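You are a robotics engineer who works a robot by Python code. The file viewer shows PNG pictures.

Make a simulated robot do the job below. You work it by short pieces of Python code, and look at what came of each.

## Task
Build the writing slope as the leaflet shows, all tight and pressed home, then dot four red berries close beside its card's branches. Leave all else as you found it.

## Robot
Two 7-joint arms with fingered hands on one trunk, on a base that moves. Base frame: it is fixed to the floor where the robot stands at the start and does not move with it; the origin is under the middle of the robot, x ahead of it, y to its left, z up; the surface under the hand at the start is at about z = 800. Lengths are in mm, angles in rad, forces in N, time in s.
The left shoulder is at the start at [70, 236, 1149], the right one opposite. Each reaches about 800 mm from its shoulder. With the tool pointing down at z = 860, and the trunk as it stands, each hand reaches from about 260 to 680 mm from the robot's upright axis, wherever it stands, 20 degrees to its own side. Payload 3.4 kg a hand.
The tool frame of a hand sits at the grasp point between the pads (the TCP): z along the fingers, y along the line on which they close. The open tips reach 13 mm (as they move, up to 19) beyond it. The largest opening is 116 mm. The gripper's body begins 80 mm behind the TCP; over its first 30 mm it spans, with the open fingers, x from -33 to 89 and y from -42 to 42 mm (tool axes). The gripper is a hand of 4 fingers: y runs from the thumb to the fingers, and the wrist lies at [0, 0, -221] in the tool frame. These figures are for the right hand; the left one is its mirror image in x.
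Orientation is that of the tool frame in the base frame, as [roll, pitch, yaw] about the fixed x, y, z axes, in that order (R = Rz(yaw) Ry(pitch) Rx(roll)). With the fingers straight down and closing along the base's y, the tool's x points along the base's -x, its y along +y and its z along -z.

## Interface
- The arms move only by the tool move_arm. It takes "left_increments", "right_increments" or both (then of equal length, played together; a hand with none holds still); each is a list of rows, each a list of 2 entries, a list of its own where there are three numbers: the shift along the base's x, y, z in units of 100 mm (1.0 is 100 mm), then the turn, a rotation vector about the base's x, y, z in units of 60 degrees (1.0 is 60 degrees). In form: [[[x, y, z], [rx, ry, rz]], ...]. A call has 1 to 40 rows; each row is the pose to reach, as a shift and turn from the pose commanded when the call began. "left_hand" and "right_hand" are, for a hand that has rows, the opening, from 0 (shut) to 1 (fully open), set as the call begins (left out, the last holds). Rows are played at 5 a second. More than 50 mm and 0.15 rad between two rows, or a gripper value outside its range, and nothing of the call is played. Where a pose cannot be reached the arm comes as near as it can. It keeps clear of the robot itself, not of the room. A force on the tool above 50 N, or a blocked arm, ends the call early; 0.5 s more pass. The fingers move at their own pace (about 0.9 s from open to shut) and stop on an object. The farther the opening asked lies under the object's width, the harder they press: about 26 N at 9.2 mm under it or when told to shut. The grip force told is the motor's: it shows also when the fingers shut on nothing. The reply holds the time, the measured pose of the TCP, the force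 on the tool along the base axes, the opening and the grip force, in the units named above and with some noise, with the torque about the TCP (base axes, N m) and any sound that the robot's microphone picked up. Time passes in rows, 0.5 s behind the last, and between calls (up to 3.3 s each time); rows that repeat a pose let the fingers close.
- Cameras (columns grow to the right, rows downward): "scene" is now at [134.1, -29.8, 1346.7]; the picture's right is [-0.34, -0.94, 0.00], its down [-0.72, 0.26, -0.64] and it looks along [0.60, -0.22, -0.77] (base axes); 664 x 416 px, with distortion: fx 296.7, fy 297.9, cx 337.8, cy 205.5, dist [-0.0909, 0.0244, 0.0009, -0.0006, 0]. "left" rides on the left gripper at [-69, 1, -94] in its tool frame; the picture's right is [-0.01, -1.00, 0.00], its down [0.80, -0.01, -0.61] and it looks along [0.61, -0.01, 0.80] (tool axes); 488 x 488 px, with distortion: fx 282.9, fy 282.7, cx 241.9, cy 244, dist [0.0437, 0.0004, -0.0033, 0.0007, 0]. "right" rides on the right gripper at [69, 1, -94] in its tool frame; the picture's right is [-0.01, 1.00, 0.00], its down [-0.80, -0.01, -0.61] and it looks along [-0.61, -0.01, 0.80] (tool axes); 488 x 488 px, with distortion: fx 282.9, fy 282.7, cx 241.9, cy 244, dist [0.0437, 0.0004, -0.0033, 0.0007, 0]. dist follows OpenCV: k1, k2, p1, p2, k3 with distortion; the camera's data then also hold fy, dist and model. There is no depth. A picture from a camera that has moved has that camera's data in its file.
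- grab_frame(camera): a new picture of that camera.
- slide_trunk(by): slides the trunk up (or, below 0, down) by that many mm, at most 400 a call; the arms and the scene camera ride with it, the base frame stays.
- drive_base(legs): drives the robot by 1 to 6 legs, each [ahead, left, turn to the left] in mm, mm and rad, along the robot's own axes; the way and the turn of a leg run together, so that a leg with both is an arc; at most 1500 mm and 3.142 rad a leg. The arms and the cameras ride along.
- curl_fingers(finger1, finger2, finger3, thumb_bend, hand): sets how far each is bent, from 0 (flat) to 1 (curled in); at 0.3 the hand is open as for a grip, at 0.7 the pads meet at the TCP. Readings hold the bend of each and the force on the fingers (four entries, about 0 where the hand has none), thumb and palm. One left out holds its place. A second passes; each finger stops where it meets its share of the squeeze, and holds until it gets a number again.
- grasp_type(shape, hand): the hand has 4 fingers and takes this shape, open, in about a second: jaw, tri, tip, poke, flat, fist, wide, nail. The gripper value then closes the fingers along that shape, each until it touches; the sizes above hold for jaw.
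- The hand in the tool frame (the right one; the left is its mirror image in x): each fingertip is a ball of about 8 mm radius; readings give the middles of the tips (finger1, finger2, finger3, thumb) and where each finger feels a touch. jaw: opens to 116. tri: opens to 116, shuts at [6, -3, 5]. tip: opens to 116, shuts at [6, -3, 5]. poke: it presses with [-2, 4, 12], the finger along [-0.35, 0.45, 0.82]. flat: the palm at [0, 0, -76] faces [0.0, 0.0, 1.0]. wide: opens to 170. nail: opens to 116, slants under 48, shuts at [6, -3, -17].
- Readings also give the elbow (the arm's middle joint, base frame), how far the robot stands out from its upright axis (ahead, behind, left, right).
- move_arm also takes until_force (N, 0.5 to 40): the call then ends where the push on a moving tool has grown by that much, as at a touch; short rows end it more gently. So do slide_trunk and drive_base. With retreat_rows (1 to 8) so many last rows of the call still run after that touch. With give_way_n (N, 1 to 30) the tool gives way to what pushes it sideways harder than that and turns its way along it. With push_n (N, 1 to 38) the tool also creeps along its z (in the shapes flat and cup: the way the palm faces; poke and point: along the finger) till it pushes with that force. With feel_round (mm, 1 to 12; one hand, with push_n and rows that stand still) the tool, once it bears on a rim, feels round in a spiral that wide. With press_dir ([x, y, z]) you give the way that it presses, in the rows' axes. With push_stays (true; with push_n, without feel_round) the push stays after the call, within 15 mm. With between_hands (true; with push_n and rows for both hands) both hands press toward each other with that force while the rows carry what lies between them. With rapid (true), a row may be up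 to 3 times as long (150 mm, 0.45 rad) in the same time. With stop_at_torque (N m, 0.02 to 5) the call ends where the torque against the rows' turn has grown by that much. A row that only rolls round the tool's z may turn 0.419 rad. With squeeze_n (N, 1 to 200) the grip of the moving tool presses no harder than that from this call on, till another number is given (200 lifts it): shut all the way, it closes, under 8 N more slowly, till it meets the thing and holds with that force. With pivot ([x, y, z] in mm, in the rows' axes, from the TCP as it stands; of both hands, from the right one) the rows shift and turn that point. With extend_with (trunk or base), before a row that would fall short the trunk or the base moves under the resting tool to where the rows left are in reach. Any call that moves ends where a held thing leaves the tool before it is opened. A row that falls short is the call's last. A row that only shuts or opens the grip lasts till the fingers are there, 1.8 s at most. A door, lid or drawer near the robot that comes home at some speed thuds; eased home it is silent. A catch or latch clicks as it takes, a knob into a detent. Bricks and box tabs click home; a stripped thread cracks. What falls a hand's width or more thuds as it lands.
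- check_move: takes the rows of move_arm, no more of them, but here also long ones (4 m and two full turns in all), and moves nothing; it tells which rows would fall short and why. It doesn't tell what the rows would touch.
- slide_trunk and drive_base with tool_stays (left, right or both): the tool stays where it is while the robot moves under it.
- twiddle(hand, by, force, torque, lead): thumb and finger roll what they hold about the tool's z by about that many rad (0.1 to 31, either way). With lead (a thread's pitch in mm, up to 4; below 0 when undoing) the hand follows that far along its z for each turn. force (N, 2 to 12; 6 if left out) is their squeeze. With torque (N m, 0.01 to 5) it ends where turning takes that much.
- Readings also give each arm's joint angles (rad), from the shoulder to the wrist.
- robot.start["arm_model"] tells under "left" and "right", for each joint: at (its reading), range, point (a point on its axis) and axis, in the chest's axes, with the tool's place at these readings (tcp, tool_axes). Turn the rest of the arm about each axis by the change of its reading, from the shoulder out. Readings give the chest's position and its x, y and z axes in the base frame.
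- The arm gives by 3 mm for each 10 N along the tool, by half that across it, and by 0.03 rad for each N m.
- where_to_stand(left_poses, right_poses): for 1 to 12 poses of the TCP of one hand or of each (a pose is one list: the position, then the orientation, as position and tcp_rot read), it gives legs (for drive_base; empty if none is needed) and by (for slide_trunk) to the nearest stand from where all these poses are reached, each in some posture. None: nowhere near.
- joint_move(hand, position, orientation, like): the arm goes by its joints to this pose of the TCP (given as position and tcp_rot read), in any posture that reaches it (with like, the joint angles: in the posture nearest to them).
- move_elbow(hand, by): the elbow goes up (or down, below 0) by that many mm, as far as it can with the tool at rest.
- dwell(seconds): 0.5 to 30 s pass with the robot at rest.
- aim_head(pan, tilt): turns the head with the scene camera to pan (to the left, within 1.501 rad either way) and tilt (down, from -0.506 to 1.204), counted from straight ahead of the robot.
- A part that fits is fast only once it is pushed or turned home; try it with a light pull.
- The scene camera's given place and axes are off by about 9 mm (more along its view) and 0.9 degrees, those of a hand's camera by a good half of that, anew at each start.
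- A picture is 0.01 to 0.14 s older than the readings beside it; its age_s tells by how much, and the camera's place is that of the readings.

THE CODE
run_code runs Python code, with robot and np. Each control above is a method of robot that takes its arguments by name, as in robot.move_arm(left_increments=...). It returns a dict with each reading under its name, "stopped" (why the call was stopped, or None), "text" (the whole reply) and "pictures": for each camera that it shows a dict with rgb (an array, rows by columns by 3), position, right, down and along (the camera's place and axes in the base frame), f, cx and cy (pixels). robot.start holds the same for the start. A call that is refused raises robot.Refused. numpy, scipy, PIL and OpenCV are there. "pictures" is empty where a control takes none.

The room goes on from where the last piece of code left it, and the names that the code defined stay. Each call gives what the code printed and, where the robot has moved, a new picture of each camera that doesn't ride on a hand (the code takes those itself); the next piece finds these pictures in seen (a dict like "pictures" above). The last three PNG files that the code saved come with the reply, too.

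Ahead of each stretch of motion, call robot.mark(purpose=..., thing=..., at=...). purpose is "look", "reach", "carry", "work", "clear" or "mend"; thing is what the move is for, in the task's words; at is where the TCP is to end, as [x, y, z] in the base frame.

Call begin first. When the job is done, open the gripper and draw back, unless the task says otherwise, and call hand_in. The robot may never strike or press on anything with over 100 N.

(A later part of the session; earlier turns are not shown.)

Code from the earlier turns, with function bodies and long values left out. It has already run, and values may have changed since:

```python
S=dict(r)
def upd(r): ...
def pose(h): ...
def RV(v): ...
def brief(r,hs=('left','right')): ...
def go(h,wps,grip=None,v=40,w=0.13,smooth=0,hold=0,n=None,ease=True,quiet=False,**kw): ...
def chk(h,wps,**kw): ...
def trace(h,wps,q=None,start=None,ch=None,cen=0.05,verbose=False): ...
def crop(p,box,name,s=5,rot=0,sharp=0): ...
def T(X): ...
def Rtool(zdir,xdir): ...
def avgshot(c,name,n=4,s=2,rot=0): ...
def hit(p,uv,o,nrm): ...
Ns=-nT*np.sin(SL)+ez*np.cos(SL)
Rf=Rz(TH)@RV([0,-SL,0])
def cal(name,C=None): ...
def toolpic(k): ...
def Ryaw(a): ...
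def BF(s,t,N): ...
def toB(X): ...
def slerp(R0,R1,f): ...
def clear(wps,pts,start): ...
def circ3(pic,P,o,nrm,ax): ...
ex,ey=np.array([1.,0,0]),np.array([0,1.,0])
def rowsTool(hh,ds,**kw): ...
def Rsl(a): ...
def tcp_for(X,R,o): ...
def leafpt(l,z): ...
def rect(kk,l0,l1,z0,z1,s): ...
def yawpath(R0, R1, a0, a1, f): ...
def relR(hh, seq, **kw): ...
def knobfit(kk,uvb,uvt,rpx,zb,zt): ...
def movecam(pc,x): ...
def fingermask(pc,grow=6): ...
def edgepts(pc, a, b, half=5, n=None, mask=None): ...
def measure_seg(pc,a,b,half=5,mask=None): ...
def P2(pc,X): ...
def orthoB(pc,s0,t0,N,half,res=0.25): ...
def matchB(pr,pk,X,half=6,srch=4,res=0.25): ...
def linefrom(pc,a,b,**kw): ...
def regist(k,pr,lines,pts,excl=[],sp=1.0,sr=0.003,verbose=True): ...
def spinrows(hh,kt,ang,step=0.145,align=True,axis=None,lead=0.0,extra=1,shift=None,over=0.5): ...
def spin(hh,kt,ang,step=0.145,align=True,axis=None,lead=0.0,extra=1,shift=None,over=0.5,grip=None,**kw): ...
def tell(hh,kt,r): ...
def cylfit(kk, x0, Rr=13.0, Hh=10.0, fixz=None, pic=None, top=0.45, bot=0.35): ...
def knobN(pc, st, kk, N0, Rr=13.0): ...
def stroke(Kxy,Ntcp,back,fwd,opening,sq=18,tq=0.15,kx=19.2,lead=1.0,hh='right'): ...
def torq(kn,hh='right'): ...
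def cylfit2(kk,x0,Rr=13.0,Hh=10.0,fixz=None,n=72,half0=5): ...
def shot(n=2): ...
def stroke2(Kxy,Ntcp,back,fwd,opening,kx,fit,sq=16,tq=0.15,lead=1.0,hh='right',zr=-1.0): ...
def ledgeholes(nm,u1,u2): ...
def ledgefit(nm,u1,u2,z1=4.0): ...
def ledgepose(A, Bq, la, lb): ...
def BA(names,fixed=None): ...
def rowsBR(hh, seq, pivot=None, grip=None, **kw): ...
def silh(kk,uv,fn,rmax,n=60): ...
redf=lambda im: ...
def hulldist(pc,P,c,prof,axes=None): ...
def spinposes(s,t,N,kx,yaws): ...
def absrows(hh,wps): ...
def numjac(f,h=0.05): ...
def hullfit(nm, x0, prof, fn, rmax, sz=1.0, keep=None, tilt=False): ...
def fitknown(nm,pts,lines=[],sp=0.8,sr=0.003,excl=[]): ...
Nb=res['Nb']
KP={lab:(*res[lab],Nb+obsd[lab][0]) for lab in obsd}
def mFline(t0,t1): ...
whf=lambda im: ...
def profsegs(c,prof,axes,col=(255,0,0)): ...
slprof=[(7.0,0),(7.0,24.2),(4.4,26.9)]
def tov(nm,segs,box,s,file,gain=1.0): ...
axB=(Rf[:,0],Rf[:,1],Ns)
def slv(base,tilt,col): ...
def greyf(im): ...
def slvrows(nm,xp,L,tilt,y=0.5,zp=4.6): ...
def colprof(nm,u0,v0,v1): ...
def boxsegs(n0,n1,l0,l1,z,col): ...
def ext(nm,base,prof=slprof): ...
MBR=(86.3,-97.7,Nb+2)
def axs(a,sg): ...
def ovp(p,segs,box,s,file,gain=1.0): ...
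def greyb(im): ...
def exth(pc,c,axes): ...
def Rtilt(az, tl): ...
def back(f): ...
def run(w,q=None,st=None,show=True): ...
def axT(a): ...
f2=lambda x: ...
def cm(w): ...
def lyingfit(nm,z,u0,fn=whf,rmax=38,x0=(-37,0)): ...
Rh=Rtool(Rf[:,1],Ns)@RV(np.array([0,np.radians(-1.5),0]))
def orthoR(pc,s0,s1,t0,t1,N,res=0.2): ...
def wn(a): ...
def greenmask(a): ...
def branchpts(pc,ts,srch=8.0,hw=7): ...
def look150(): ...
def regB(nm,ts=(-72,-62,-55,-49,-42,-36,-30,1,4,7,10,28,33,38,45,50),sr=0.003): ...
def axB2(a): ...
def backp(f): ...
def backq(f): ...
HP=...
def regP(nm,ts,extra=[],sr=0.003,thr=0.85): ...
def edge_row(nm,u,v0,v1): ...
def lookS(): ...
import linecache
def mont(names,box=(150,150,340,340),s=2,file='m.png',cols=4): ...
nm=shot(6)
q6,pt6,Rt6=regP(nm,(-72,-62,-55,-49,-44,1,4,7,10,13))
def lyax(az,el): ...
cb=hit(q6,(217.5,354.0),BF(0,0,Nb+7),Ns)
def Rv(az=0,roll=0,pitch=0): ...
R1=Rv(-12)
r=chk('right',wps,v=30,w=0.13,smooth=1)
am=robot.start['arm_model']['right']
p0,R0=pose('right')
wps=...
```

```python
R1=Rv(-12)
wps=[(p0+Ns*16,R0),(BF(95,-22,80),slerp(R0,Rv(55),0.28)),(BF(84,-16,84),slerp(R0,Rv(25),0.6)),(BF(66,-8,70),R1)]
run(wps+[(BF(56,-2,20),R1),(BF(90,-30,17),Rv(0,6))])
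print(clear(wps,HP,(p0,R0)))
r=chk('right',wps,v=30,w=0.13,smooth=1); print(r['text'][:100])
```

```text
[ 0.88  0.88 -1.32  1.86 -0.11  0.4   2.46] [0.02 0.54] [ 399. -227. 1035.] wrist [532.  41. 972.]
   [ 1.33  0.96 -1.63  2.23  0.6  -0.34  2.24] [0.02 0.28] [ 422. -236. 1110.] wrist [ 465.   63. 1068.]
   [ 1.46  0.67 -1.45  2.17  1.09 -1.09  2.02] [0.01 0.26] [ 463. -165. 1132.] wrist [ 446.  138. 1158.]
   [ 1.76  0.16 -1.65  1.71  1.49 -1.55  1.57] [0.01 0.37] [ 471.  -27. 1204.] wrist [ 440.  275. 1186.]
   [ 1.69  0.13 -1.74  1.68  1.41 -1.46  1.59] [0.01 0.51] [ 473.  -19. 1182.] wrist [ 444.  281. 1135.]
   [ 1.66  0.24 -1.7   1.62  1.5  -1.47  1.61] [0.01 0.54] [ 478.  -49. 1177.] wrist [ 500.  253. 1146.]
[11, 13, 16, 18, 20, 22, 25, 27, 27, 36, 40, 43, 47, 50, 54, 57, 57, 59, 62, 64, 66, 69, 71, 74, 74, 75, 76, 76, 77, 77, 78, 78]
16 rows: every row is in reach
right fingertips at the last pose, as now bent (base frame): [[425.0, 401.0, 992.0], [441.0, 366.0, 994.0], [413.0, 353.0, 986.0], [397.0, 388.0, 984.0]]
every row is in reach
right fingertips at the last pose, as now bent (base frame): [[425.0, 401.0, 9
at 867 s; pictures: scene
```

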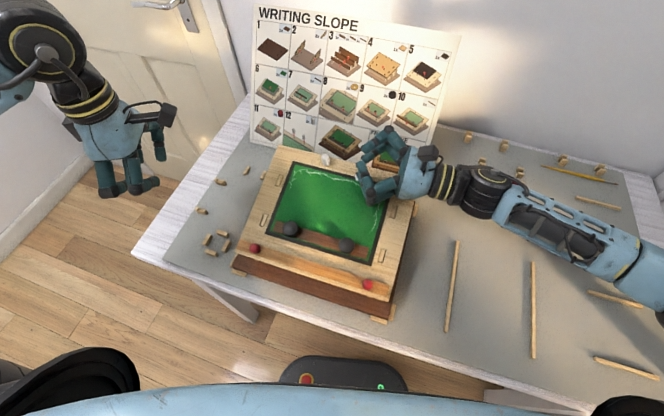

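```python
robot.mark(purpose='mend',thing='toppled white sleeve',at=[float(v) for v in wps[-1][0]])
r=go('right',wps,v=30,w=0.13,smooth=1)
r=upd(robot.grasp_type(shape='tip',hand='right')); brief(r,('right',))
print(np.round(S['right_joint angles'],2),T(np.array(S['right_elbow'])).round())
nm=shot(5); q7_,pt7,Rt7=regP(nm,(-72,-62,-55,-49,-44,1,4,7,10,13,28,33,38,45,50))
crop(cal(nm),(200,250,320,370),'c.png',s=8)
```

```text
right p [422.8, 378.2, 971.8] rot [2.887, 0.049, 2.002] F [-0.3, 0.2, -0.1] M [-0.02, 0.0, 0.0] open 16.1 grip 0.0 
   ff [0.0, 0.1, 0.0, 0.0, 0.0, 0.1] q [2.194, 0.047, -2.044, 1.742, 1.892, -1.14, 1.536] elb [421.8, 85.3, 1306.2]
  > right joints allow a turn about the tool's z of: [1.745, -4.538]
right p [422.9, 378.6, 971.6] rot [2.885, 0.049, 2.004] F [-0.2, -0.2, -0.5] M [0.04, 0.05, -0.01] open 113.8 grip 0.1 
   ff [0.0, 0.1, 0.0, 0.1, 0.1, 0.0] q [2.192, 0.047, -2.044, 1.742, 1.89, -1.138, 1.534] elb [419.6, 86.0, 1303.7]
[ 2.19  0.05 -2.04  1.74  1.89 -1.14  1.53] [ 428.  -10. 1304.]
marks [-72, -62, -55, -49, -44, 1, 4, 7, 10, 13, 28, 33, 38, 45, 50]
r177 moved [ 0.8  1.5 -0.1] [-0.    -0.     0.001] res [ 0.1  0.   0.1 -0.  -0.  -0.2 -0.1 -0.  -0.1  0.1 -0.1  0.3 -0.   0.1  0.   0.1  0.   0.1  0.1 -0.2  0.2 -0.5  0.1 -0.2  0.   0.4 -0.2 -0.  -0.1 -0. ] []
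at 872 s; pictures: scene, r177.png, c.png
```

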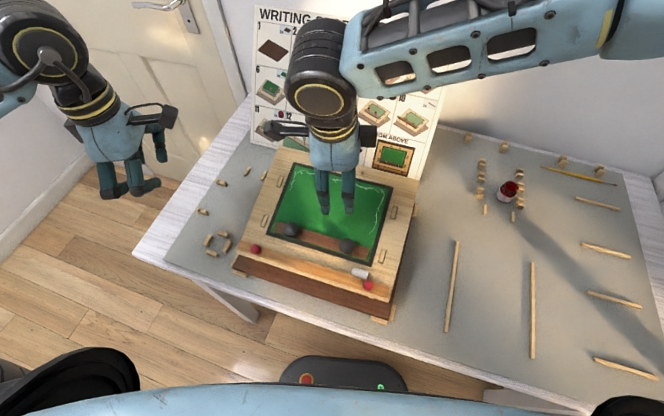

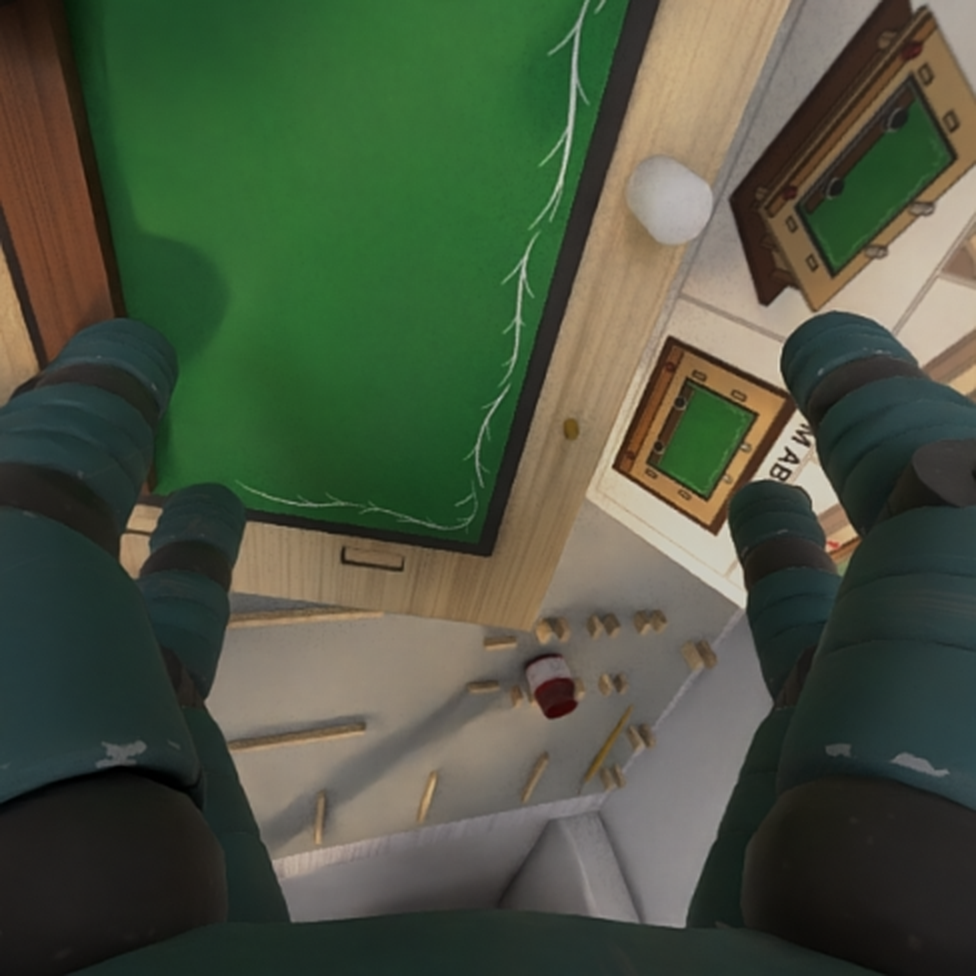

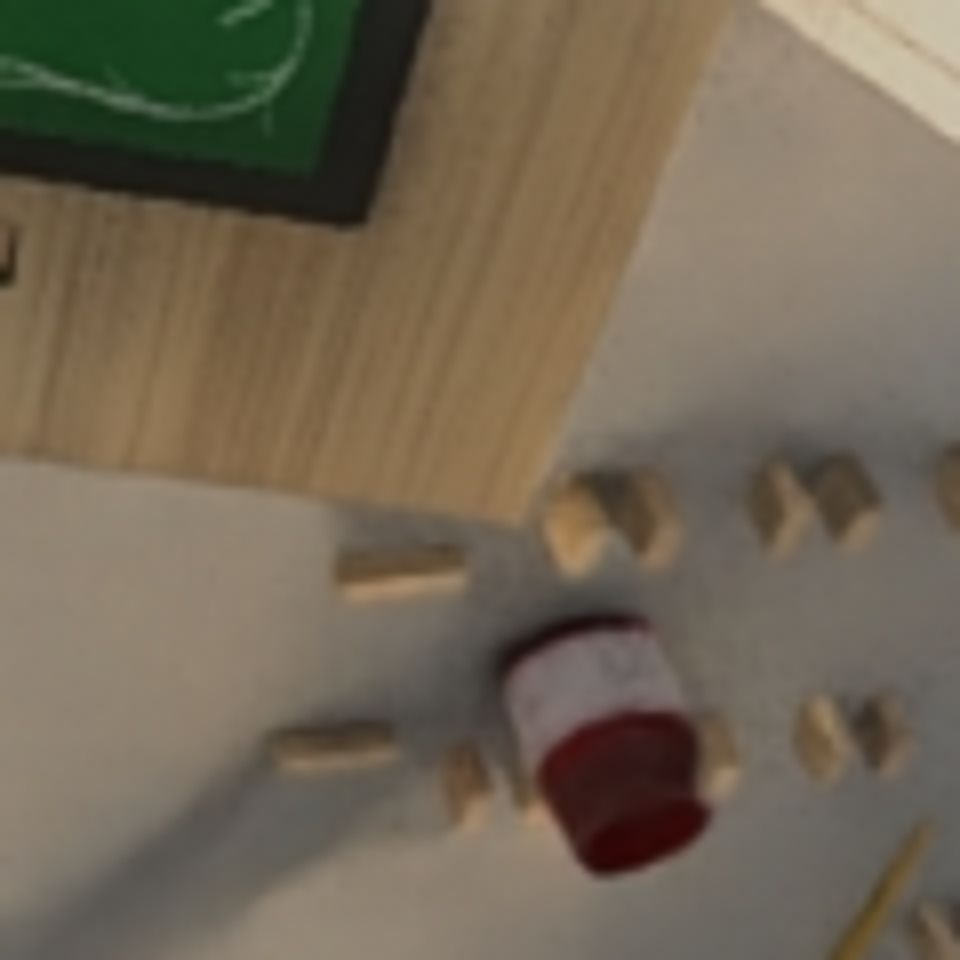

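```python
avgshot('scene','s73',n=8)
crop(cal('s73'),(315,230,405,310),'c.png',s=11,sharp=0.6)
pc=cal('s73')
for uv,N in [((360,273),Nb+7),((368,285),27),((346,246),29),((290,229),29),((255,247),27)]:
    print(uv,toB(hit(pc,uv,BF(0,0,N),Ns)).round(1))
print(KP if 'KP' in globals() else '')
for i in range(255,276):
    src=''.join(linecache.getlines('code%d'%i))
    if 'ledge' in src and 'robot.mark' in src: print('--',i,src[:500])
```

```text
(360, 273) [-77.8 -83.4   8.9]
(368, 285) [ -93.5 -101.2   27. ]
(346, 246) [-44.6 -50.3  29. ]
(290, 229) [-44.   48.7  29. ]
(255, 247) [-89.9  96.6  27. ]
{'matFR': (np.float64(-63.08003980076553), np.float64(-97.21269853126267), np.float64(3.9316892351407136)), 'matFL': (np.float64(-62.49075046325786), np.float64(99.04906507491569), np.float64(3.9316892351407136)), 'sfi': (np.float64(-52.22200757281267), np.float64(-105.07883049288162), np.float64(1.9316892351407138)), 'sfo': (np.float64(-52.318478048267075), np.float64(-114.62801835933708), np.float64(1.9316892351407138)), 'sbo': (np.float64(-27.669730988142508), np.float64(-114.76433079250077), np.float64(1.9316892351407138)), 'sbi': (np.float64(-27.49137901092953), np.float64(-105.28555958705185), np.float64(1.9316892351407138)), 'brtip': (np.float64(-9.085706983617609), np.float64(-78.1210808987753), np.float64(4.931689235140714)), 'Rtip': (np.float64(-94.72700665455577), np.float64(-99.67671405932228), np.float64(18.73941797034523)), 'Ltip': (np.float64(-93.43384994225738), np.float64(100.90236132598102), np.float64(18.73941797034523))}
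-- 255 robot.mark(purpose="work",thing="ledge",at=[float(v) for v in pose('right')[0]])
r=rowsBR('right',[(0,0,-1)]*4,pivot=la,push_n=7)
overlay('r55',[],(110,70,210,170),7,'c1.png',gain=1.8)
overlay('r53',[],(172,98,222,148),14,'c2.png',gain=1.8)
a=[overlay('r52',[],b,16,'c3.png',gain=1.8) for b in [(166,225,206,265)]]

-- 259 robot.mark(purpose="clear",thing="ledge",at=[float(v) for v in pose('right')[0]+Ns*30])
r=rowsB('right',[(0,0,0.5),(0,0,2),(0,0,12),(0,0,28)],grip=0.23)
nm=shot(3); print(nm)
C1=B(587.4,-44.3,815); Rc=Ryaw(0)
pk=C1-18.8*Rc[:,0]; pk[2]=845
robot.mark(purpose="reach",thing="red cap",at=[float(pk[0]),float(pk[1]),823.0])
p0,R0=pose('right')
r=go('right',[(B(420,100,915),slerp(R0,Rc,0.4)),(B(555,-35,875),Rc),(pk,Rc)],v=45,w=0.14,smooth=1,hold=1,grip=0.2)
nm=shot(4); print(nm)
at 872 s; pictures: s73.png, c.png
```

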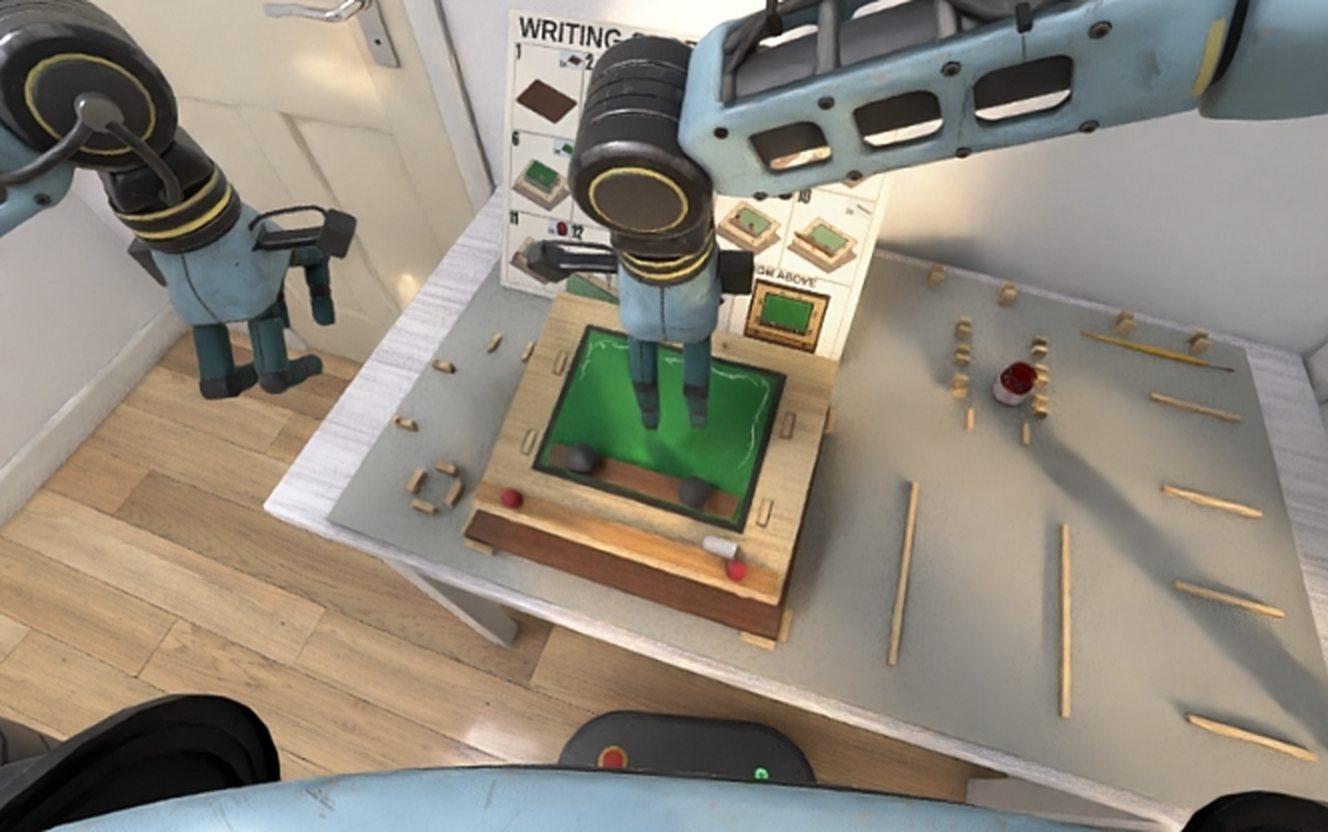

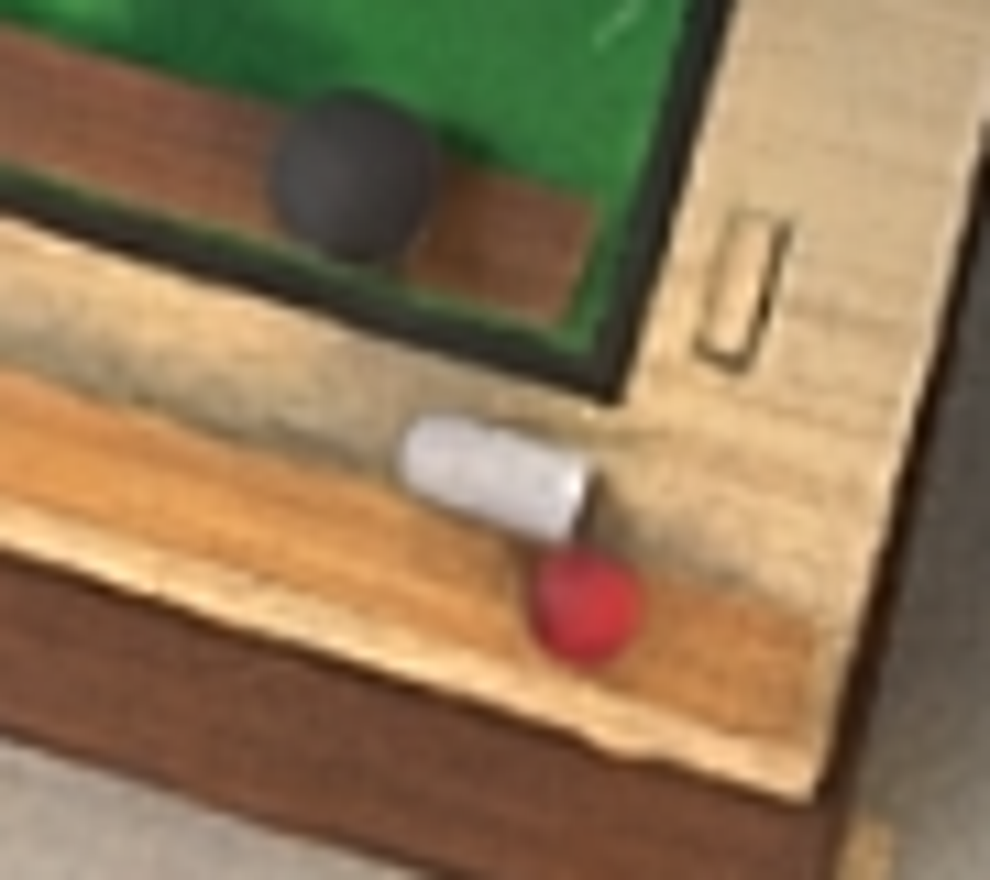

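```python
print(np.round(S['left_joint angles'],2), T(pose('left')[0]).round(), (Rf.T@pose('left')[1]).round(2))
```

```text
[ 1.33  1.43 -1.14  2.15 -1.49  1.76 -2.22] [380. 549. 990.] [[-0.41  0.88 -0.26]
 [ 0.91  0.42  0.  ]
 [ 0.11 -0.24 -0.96]]
at 872 s; pictures: none, as the robot has not moved
```

```python
Rp=Rv(-90,0,10)
ke=np.array([-18.7,0,8.0])
Xs=BF(-76.2,-83.5,Nb+8)
pg=tcp_for(Xs,Rp,ke)
p0,R0=pose('right')
wps=[(BF(-10,-45,75),slerp(R0,Rp,0.55)),(pg+Ns*50,Rp),(pg+Ns*30,Rp)]
q_,st=run(wps+[(pg,Rp)])
r=chk('right',wps+[(pg,Rp)],v=35,w=0.14,smooth=1)
def runh(hh,w,q=None,st=None):
    st=st or pose(hh)
    for wp in w:
        q,worst,el=trace(hh,[wp],q=q,start=st); st=wp
        print('  ',np.round(q,2),np.round(worst,2),T(el).round(),'wrist',T(wp[0]-wp[1][:,2]*221).round())
    return q,st
# hand-over: the right hand tipped by 'tl' about s, sleeve centre at Xo
def handover(tl,Xo,azr=0,ang=35):
    Rs=RV(Ns*np.radians(azr))@RV(Rf[:,0]*np.radians(tl))@Rv(-90)
    zl=-Rs[:,1]                       # left z runs from dome to foot
    u=-Rs[:,2]; o=Rs[:,0]             # toward the right palm; toward its free pair
    xl=u*np.cos(np.radians(ang))+o*np.sin(np.radians(ang))
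    return (tcp_for(Xo,Rs,ke),Rs),Rtool(zl,xl)
for tl,azr in ((60,0),(60,-30),(75,-30),(90,-30)):
    Xo=BF(30,-10,75)
    (pr_,Rr_),Rl_=handover(tl,Xo,azr)
    print(tl,azr,'right z',(Rf.T@Rr_[:,2]).round(2),'left z',(Rf.T@Rl_[:,2]).round(2),'x',(Rf.T@Rl_[:,0]).round(2))
    run([(pg+Ns*50,Rp),(pr_,Rr_)],q=q_,st=st)
    pl_=tcp_for(Xo,Rl_,np.array([18.7,0,6.0]))
    runh('left',[(pl_-Rl_[:,0]*50,Rl_),(pl_,Rl_),(tcp_for(BF(99.35,-34.5,Nb),Rv(180),np.array([18.7,0,19])),Rv(180))])
```

```text
[ 1.88  0.27 -1.75  2.03  1.64 -1.38  1.01] [0.01 0.48] [ 468.  -57. 1236.] wrist [ 387.  231. 1176.]
   [ 1.82  0.27 -1.74  2.27  1.62 -1.39  0.63] [0.01 0.24] [ 472.  -58. 1219.] wrist [ 324.  200. 1153.]
   [ 1.78  0.27 -1.79  2.26  1.56 -1.37  0.63] [0.01 0.26] [ 475.  -58. 1208.] wrist [ 329.  200. 1133.]
   [ 1.72  0.27 -1.85  2.23  1.47 -1.34  0.62] [0.01 0.28] [ 477.  -57. 1190.] wrist [ 337.  200. 1104.]
13 rows: every row is in reach
right fingertips at the last pose, as now bent (base frame): [[271.0, 331.0, 879.0], [308.0, 340.0, 882.0], [336.0, 217.0, 882.0], [299.0, 206.0, 878.0]]
60 0 right z [-0.    0.87 -0.5 ] left z [-0.   -0.5  -0.87] x [-0.57 -0.71  0.41]
   [ 1.8   0.28 -1.72  2.27  1.61 -1.41  0.63] [0.01 0.24] [ 474.  -59. 1213.] wrist [ 324.  200. 1153.]
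   [ 1.25  0.93 -1.58  2.38  0.76 -0.52  0.25] [0.02 0.05] [ 423. -229. 1097.] wrist [ 414.   75. 1074.]
   [ 1.42  0.97 -1.45  2.   -1.43  1.07  0.06] [0.01 0.24] [ 222.  632. 1132.] wrist [ 456.  435. 1141.]
   [ 1.44  0.96 -1.44  2.15 -1.5   1.07  0.25] [0.01 0.36] [ 224.  631. 1135.] wrist [ 423.  400. 1153.]
   [ 1.63  0.42 -1.66  1.79 -1.77  1.39  1.17] [0.01 0.37] [ 333.  531. 1169.] wrist [ 485.  267. 1147.]
60 -30 right z [ 0.43  0.75 -0.5 ] left z [-0.25 -0.43 -0.87] x [-0.85 -0.33  0.41]
   [ 1.8   0.28 -1.72  2.27  1.61 -1.41  0.63] [0.01 0.24] [ 474.  -59. 1213.] wrist [ 324.  200. 1153.]
   [ 1.21  0.66 -1.77  2.49 -0.1  -1.17  1.18] [23.31  0.  ] [ 448. -165. 1069.] wrist [ 320.  111. 1049.]
   [ 1.56  0.67 -1.55  1.67 -1.23  1.3  -0.47] [0.01 0.23] [ 291.  584. 1154.] wrist [ 529.  394. 1161.]
   [ 1.58  0.75 -1.54  1.89 -1.26  1.27 -0.33] [0.   0.62] [ 274.  599. 1158.] wrist [ 483.  378. 1170.]
   [ 1.68  0.42 -1.71  1.79 -1.74  1.35  1.18] [0.   0.57] [ 332.  529. 1180.] wrist [ 485.  267. 1147.]
75 -30 right z [ 0.48  0.84 -0.26] left z [-0.13 -0.22 -0.97] x [-0.89 -0.4   0.21]
   [ 1.8   0.28 -1.72  2.27  1.61 -1.41  0.63] [0.01 0.24] [ 474.  -59. 1213.] wrist [ 324.  200. 1153.]
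   [ 0.85  0.78 -1.66  2.42 -0.63 -0.89  1.24] [65.99  0.  ] [ 399. -204. 1014.] wrist [324.  91. 993.]
   [ 1.65  0.65 -1.56  1.82 -1.46  1.36 -0.23] [0.01 0.24] [ 294.  580. 1175.] wrist [ 496.  351. 1189.]
   [ 1.67  0.69 -1.57  2.01 -1.48  1.34 -0.07] [0.  0.5] [ 285.  588. 1178.] wrist [ 450.  332. 1188.]
   [ 1.68  0.42 -1.72  1.79 -1.73  1.35  1.18] [0.  0.5] [ 332.  529. 1181.] wrist [ 485.  267. 1147.]
90 -30 right z [ 0.5   0.87 -0.  ] left z [-0. -0. -1.] x [-0.91 -0.42  0.  ]
   [ 1.8   0.28 -1.72  2.27  1.61 -1.41  0.63] [0.01 0.24] [ 474.  -59. 1213.] wrist [ 324.  200. 1153.]
   [ 0.54  0.79 -1.49  2.25 -1.26 -0.65  1.62] [92.27  0.  ] [ 354. -217.  977.] wrist [335.  84. 934.]
   [ 1.77  0.57 -1.63  1.92 -1.64  1.45  0.  ] [0.01 0.25] [ 305.  563. 1202.] wrist [ 463.  302. 1204.]
   [ 1.8   0.57 -1.67  2.09 -1.64  1.43  0.17] [0.01 0.42] [ 303.  563. 1208.] wrist [ 419.  281. 1192.]
   [ 1.7   0.41 -1.74  1.79 -1.72  1.33  1.18] [0.01 0.44] [ 332.  529. 1186.] wrist [ 485.  267. 1147.]
at 872 s; pictures: scene
```

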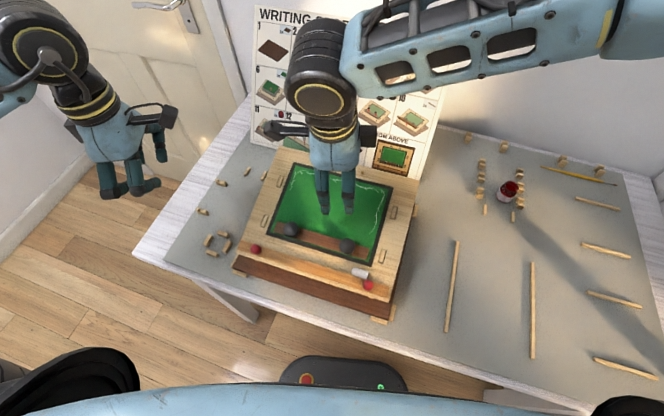

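```python
robot.mark(purpose='mend',thing='white sleeve at the ledge',at=[float(v) for v in pg])
r=go('right',wps,grip=0.35,v=35,w=0.14,smooth=1,hold=1)
p,R=pose('right'); print(((np.array(S['right_fingertips'])-p)@R).round(1))
nm=shot(5); crop(cal(nm),(160,150,330,320),'c.png',s=6)
```

```text
right p [297.2, 273.8, 913.8] rot [3.14, 0.09, -2.914] F [0.3, -1.0, -0.2] M [-0.01, 0.0, 0.0] open 39.3 grip 0.1 
   ff [0.0, 0.0, 0.0, 0.0, 0.1, 0.1] q [2.105, 0.171, -1.97, 2.26, 1.747, -1.075, 0.607] elb [443.5, 59.7, 1285.5]
  > right joints allow a turn about the tool's z of: [3.142, -3.491]
[[ 406.8 -178.3  875.6]
 [ 443.9 -169.1  872.9]
 [ 456.5 -223.9  871.9]
 [ 419.6 -232.4  873.6]]
at 875 s; pictures: scene, r178.png, c.png
```

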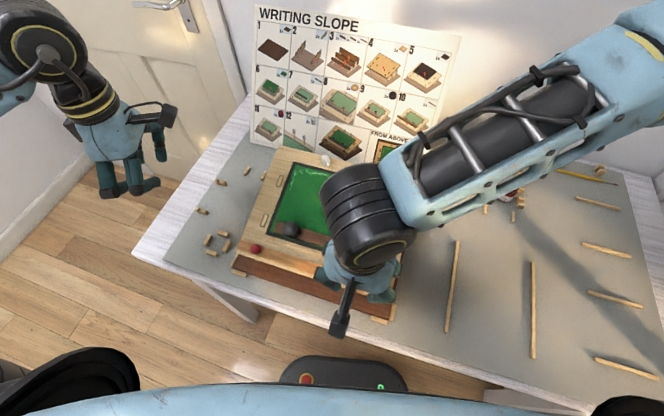

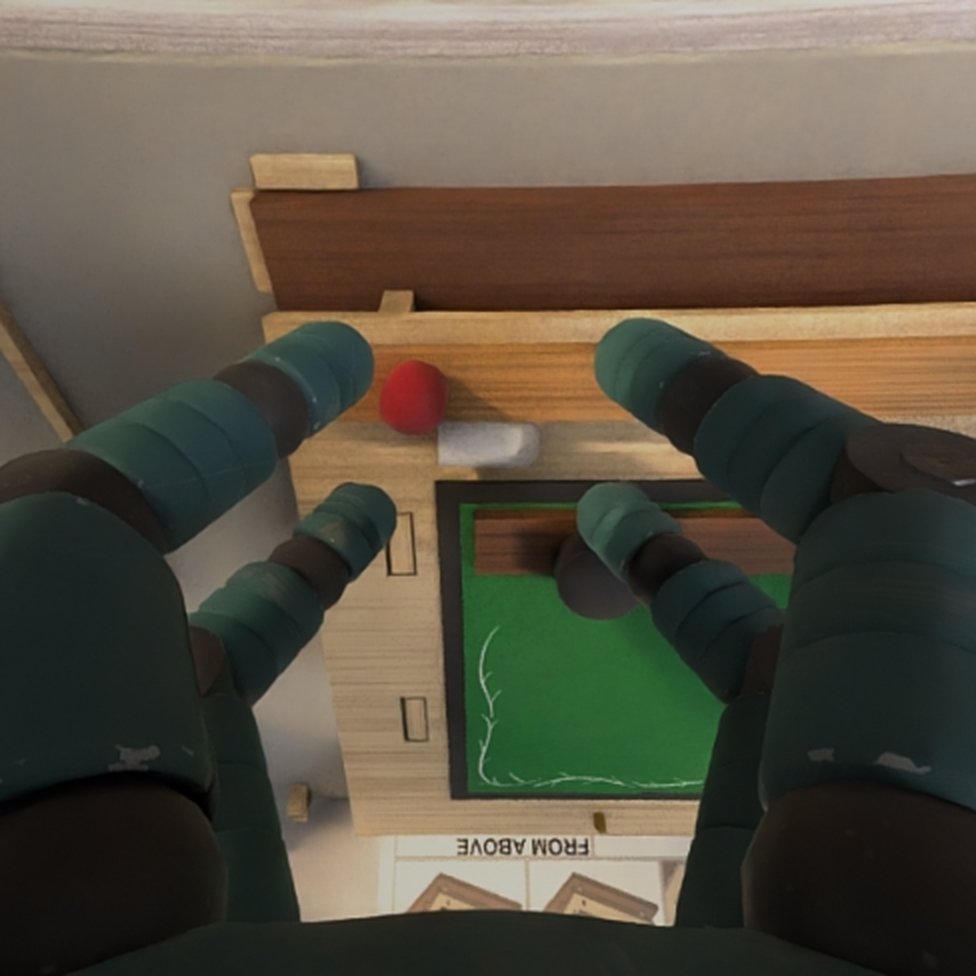

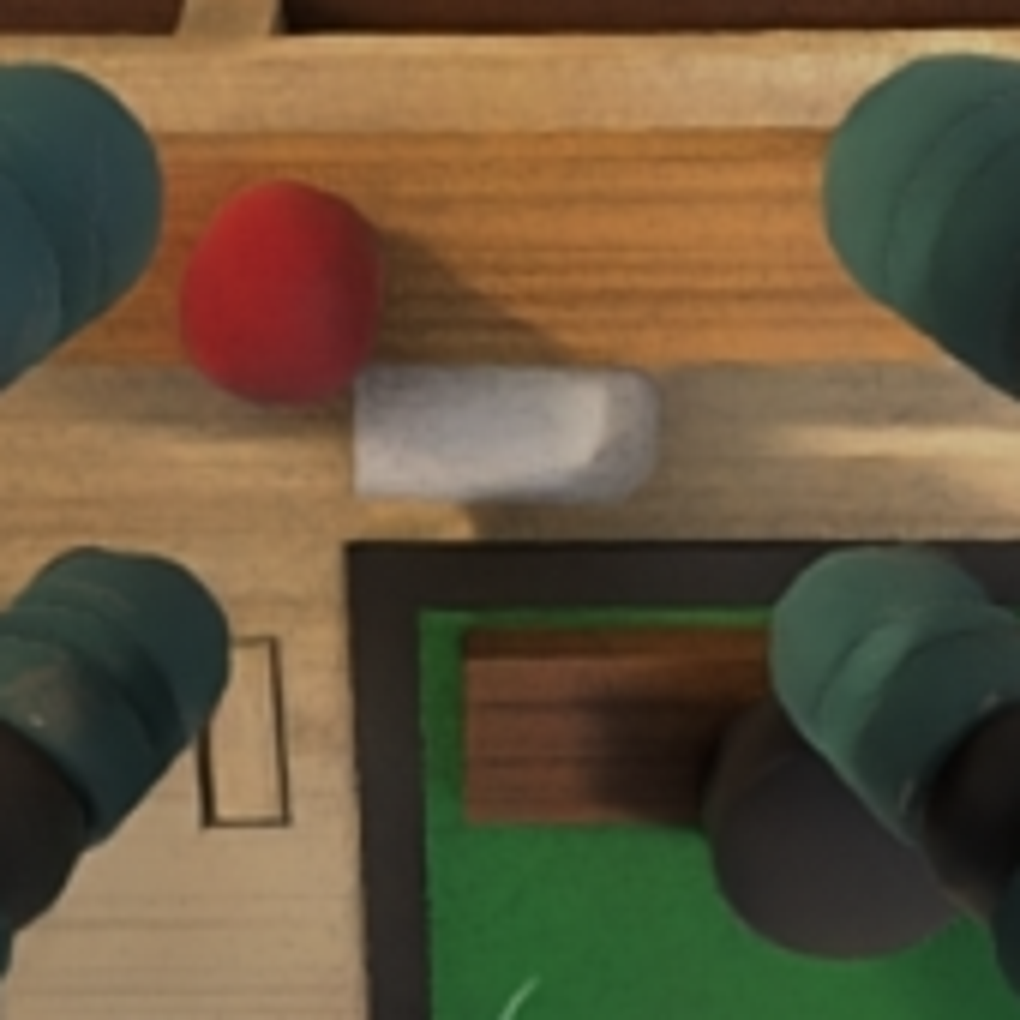

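```python
print(np.array(S['right_fingertips']))
def uvc(x,y,box=(160,150),s=6): return (box[0]+(x+0.5)/s-0.5,box[1]+(y+0.5)/s-0.5)
pts=[(uvc(346,542),KP['matFR']),((225.8,399.3),MBR),(uvc(276,638),KP['sfi']),(uvc(287,824),KP['sbi'])]
q8,pt8,Rt8=fitknown('r178',pts,sp=2,sr=0.003)
print('tcp',toB(pt8).round(1),'read',toB(pose('right')[0]).round(1))
for N in (10,12,14): print(N,'ledge top edges',toB(hit(q8,uvc(700,366),BF(0,0,N),Ns)).round(1),toB(hit(q8,uvc(700,130),BF(0,0,N),Ns)).round(1))
print('ledge foot',toB(hit(q8,uvc(700,130),BF(0,0,Nb),Ns)).round(1))
def slv_l(s_,t_): return profsegs(BF(s_,t_,Nb+7),slprof,lyax(0,0))
segs=slv_l(-77.3,-96.6)+profsegs(BF(-94.4,-99.7,12),[(8,0),(8,11),(5,15)],axB,(0,255,255))
ovp(q8,segs,(180,165,290,250),10,'o.png',1.2)
```

```text
[[ 19.1  27.8   4.9]
 [-19.2  28.4   4.3]
 [-19.1 -27.9   4. ]
 [ 18.7 -27.8   5.7]]
r178 moved [0.7 0.8 0.6] [ 0.001 -0.001 -0.003] res [-0.1  0.3 -0.2  0.1  0.  -1.4  0.5  0. ] []
tcp [-92.3 -82.3  52.6] read [-90.8 -83.   51. ]
10 ledge top edges [-83.8 -63.7  10. ] [-104.9  -64.7   10. ]
12 ledge top edges [-84.6 -64.   12. ] [-105.3  -65.    12. ]
14 ledge top edges [-85.3 -64.2  14. ] [-105.8  -65.2   14. ]
ledge foot [-102.9  -63.8    1.9]
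at 875 s; pictures: o.png
```

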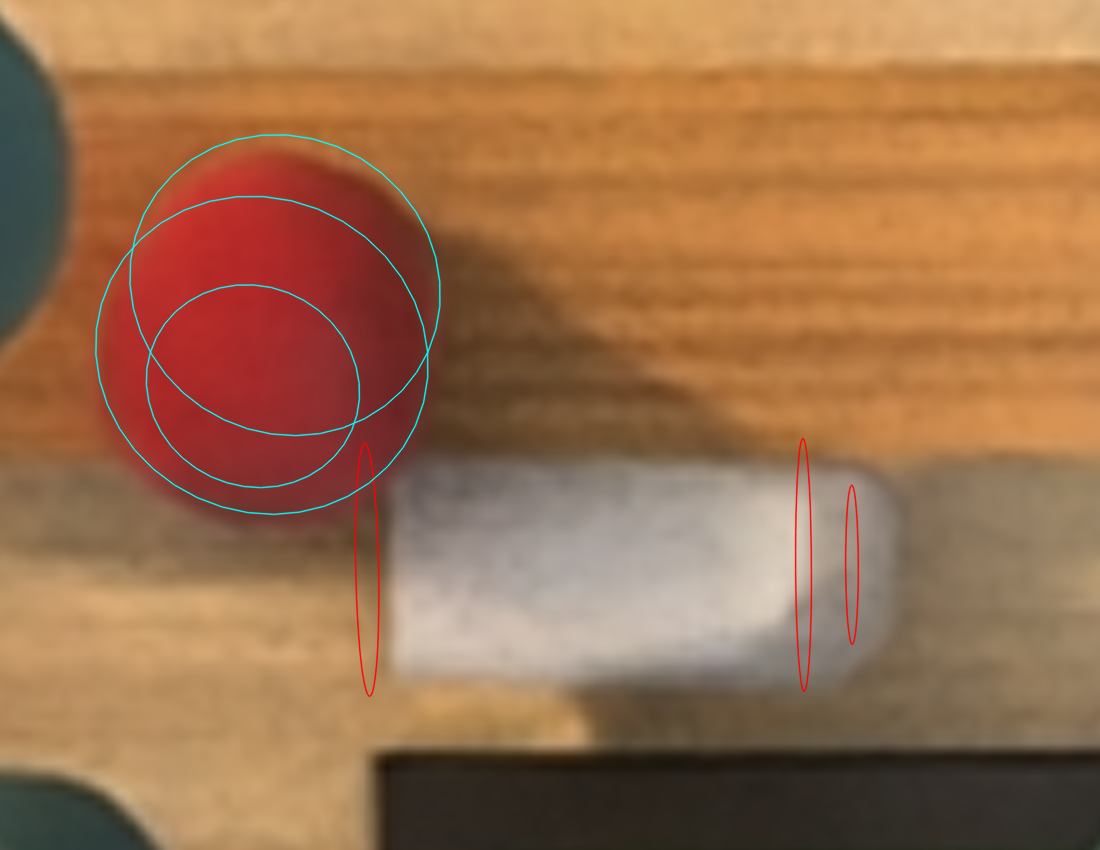

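```python
ke=np.array([-18.9,0,4.6])
b0=toB(pt8+Rt8@ke); print(b0.round(1))
ds,dt=-75.7-b0[0],-81.1-b0[1]; dN=9.9-b0[2]
seq=[(ds,dt,dN*f_) for f_ in (0.12,0.27,0.42,0.57,0.7,0.8,0.87)]+[(ds,dt,dN+3.4-0.9*i) for i in range(6)]
r=rowsBR('right',seq,pivot=ke,until_force=2)
print(S['right_touch'])
nm=shot(5); crop(cal(nm),(180,190,310,320),'c.png',s=7)
```

```text
[-74.4 -82.3  44.8]
t 878 yaw 180 q7 0.639 at [-76.2 -82.4  10.9] F [0.1 0.1 0.7] Mk [-0.004 -0.004  0.04 ] ff [0.0, 0.1, 1.0, 0.0, 0.1, 0.0] open 39.6 stopped in row 13 (right hand): the force on the tool changed by as much as was asked; the commanded pose now lies on the row's line, as far along as the tool got
[None, None, [-23.1, -30.4, 13.9], None]
at 878 s; pictures: scene, r179.png, c.png
```

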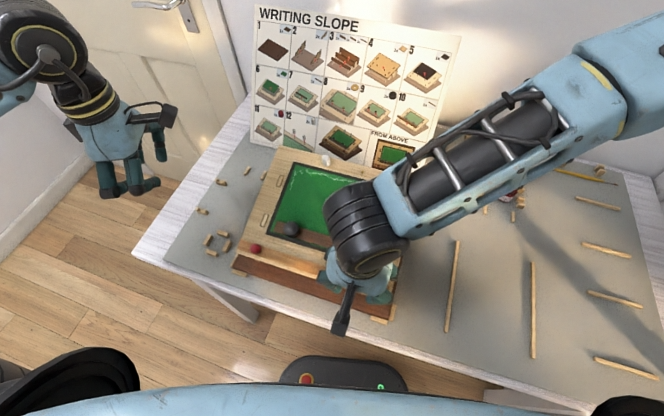

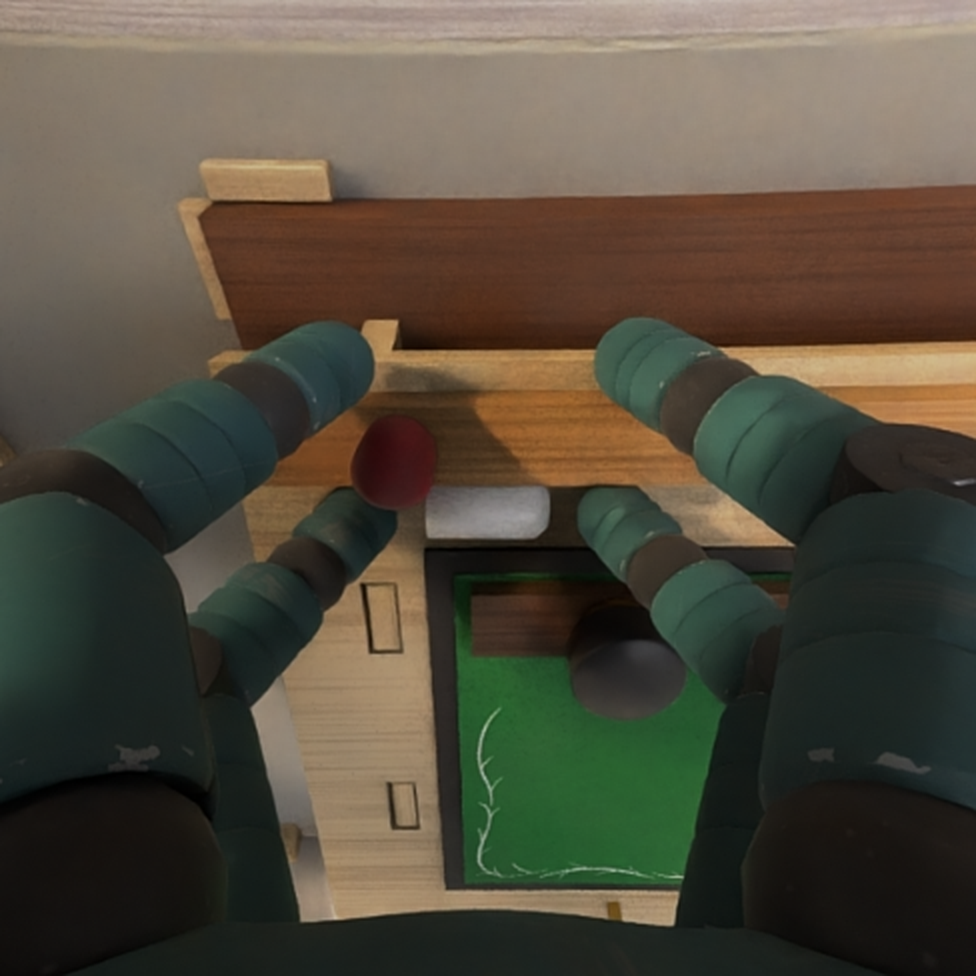

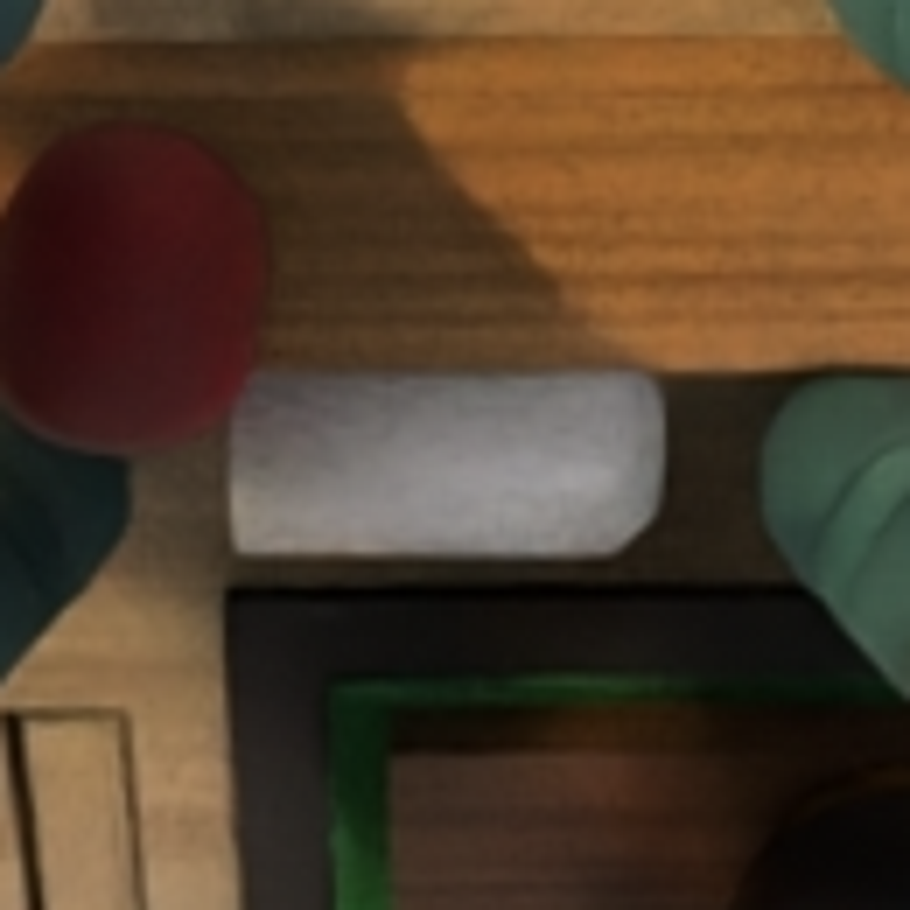

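```python
r=rowsBR('right',[(0,0,0)]*6,pivot=ke,grip=0.0,squeeze_n=9,push_n=2)
print(S['right_touch'],S['right_fingertips'])
nm=shot(5); crop(cal(nm),(180,190,310,320),'c.png',s=7)
```

```text
t 884 yaw 180 q7 0.642 at [-76.7 -82.7  10.3] F [-0.9  0.5  2.5] Mk [-0.03   0.042 -0.032] ff [0.0, 8.1, 9.8, 0.0, 0.1, 0.0] open 5.3 None
[None, [-19.2, 12.8, 3.9], [-18.9, -15.1, 4.1], None] [[18.9, 6.4, 4.0], [-18.7, 17.6, 4.4], [-19.0, -19.1, 3.5], [19.3, -4.2, 4.2]]
at 884 s; pictures: scene, r180.png, c.png
```

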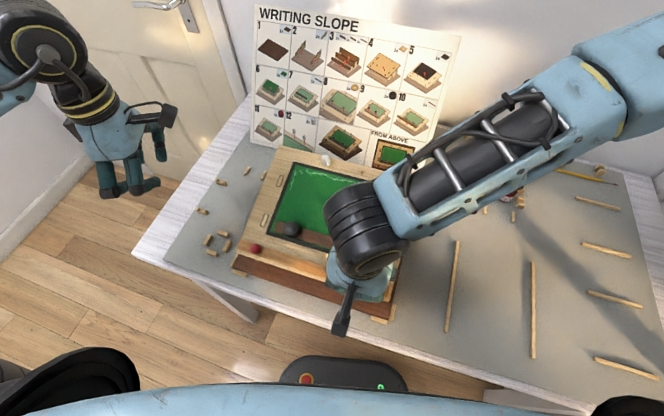

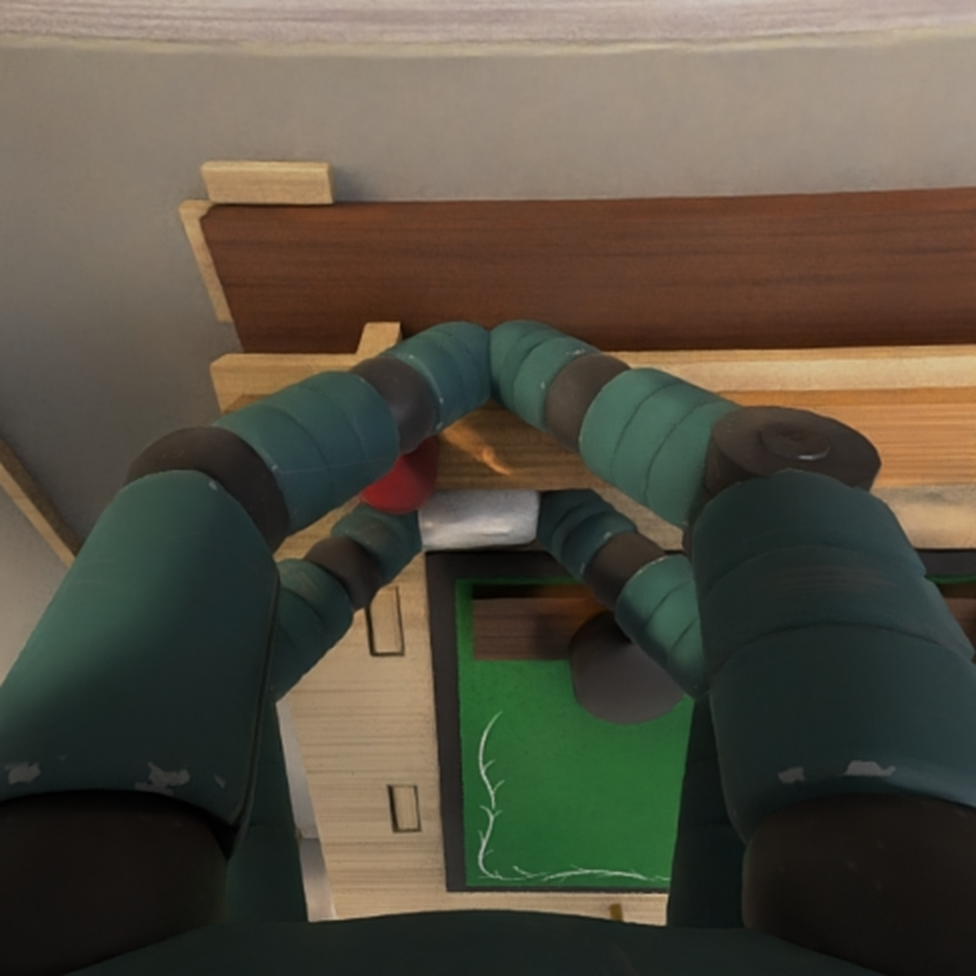

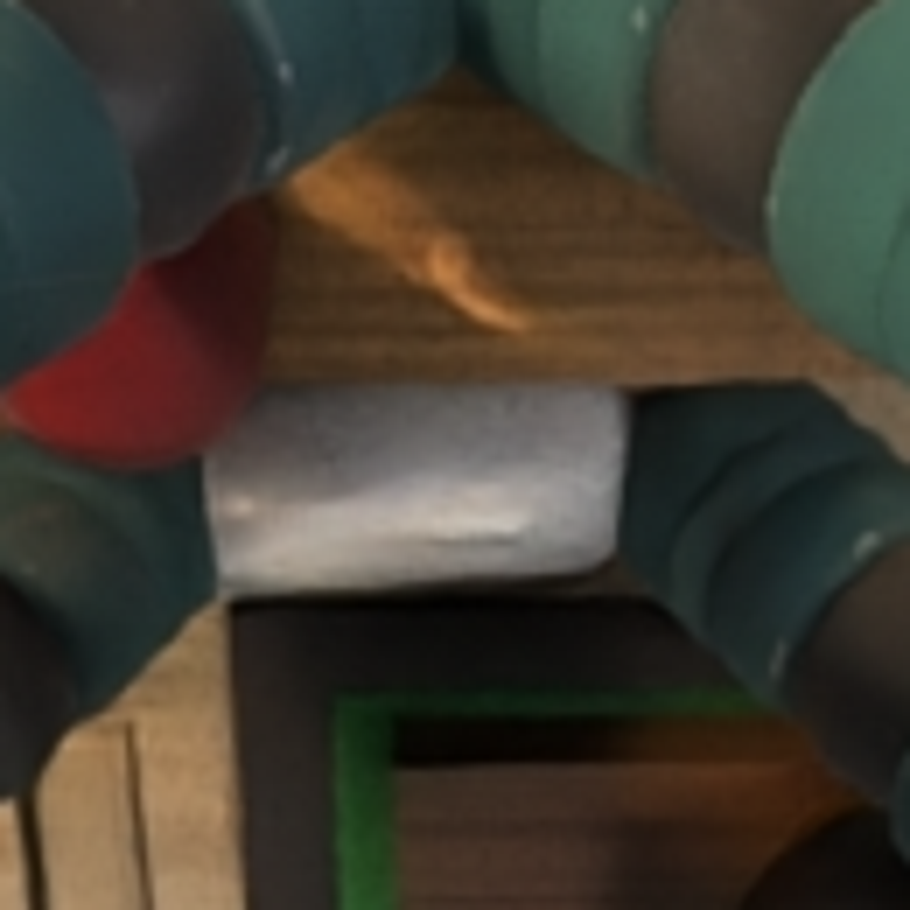

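```python
tp=toolpic('r180'); tq=toolpic('r179')
def bp(t_,u,v,x): return hit(t_,(u/2,v/2),np.array([x,0,0.]),ex).round(1)
print('closed: DIP',bp(tp,588,402,18.9),'PIP',bp(tp,790,470,18.9),'MCP',bp(tp,880,900,18.9))
print('open39: tip',bp(tq,638,362,18.9),'DIP',bp(tq,705,405,18.9),'PIP',bp(tq,925,490,18.9))
print('rear 17.6: DIP',bp(tp,620,568,-18.9))
```

```text
closed: DIP [ 18.9  16.8 -11.1] PIP [ 18.9  40.7 -30.3] MCP [ 18.9  25.8 -78.1]
open39: tip [18.9 27.9  3.3] DIP [ 18.9  35.  -12.6] PIP [ 18.9  55.  -34.9]
rear 17.6: DIP [-18.9  27.2 -11.3]
at 884 s; pictures: none, as the robot has not moved
```

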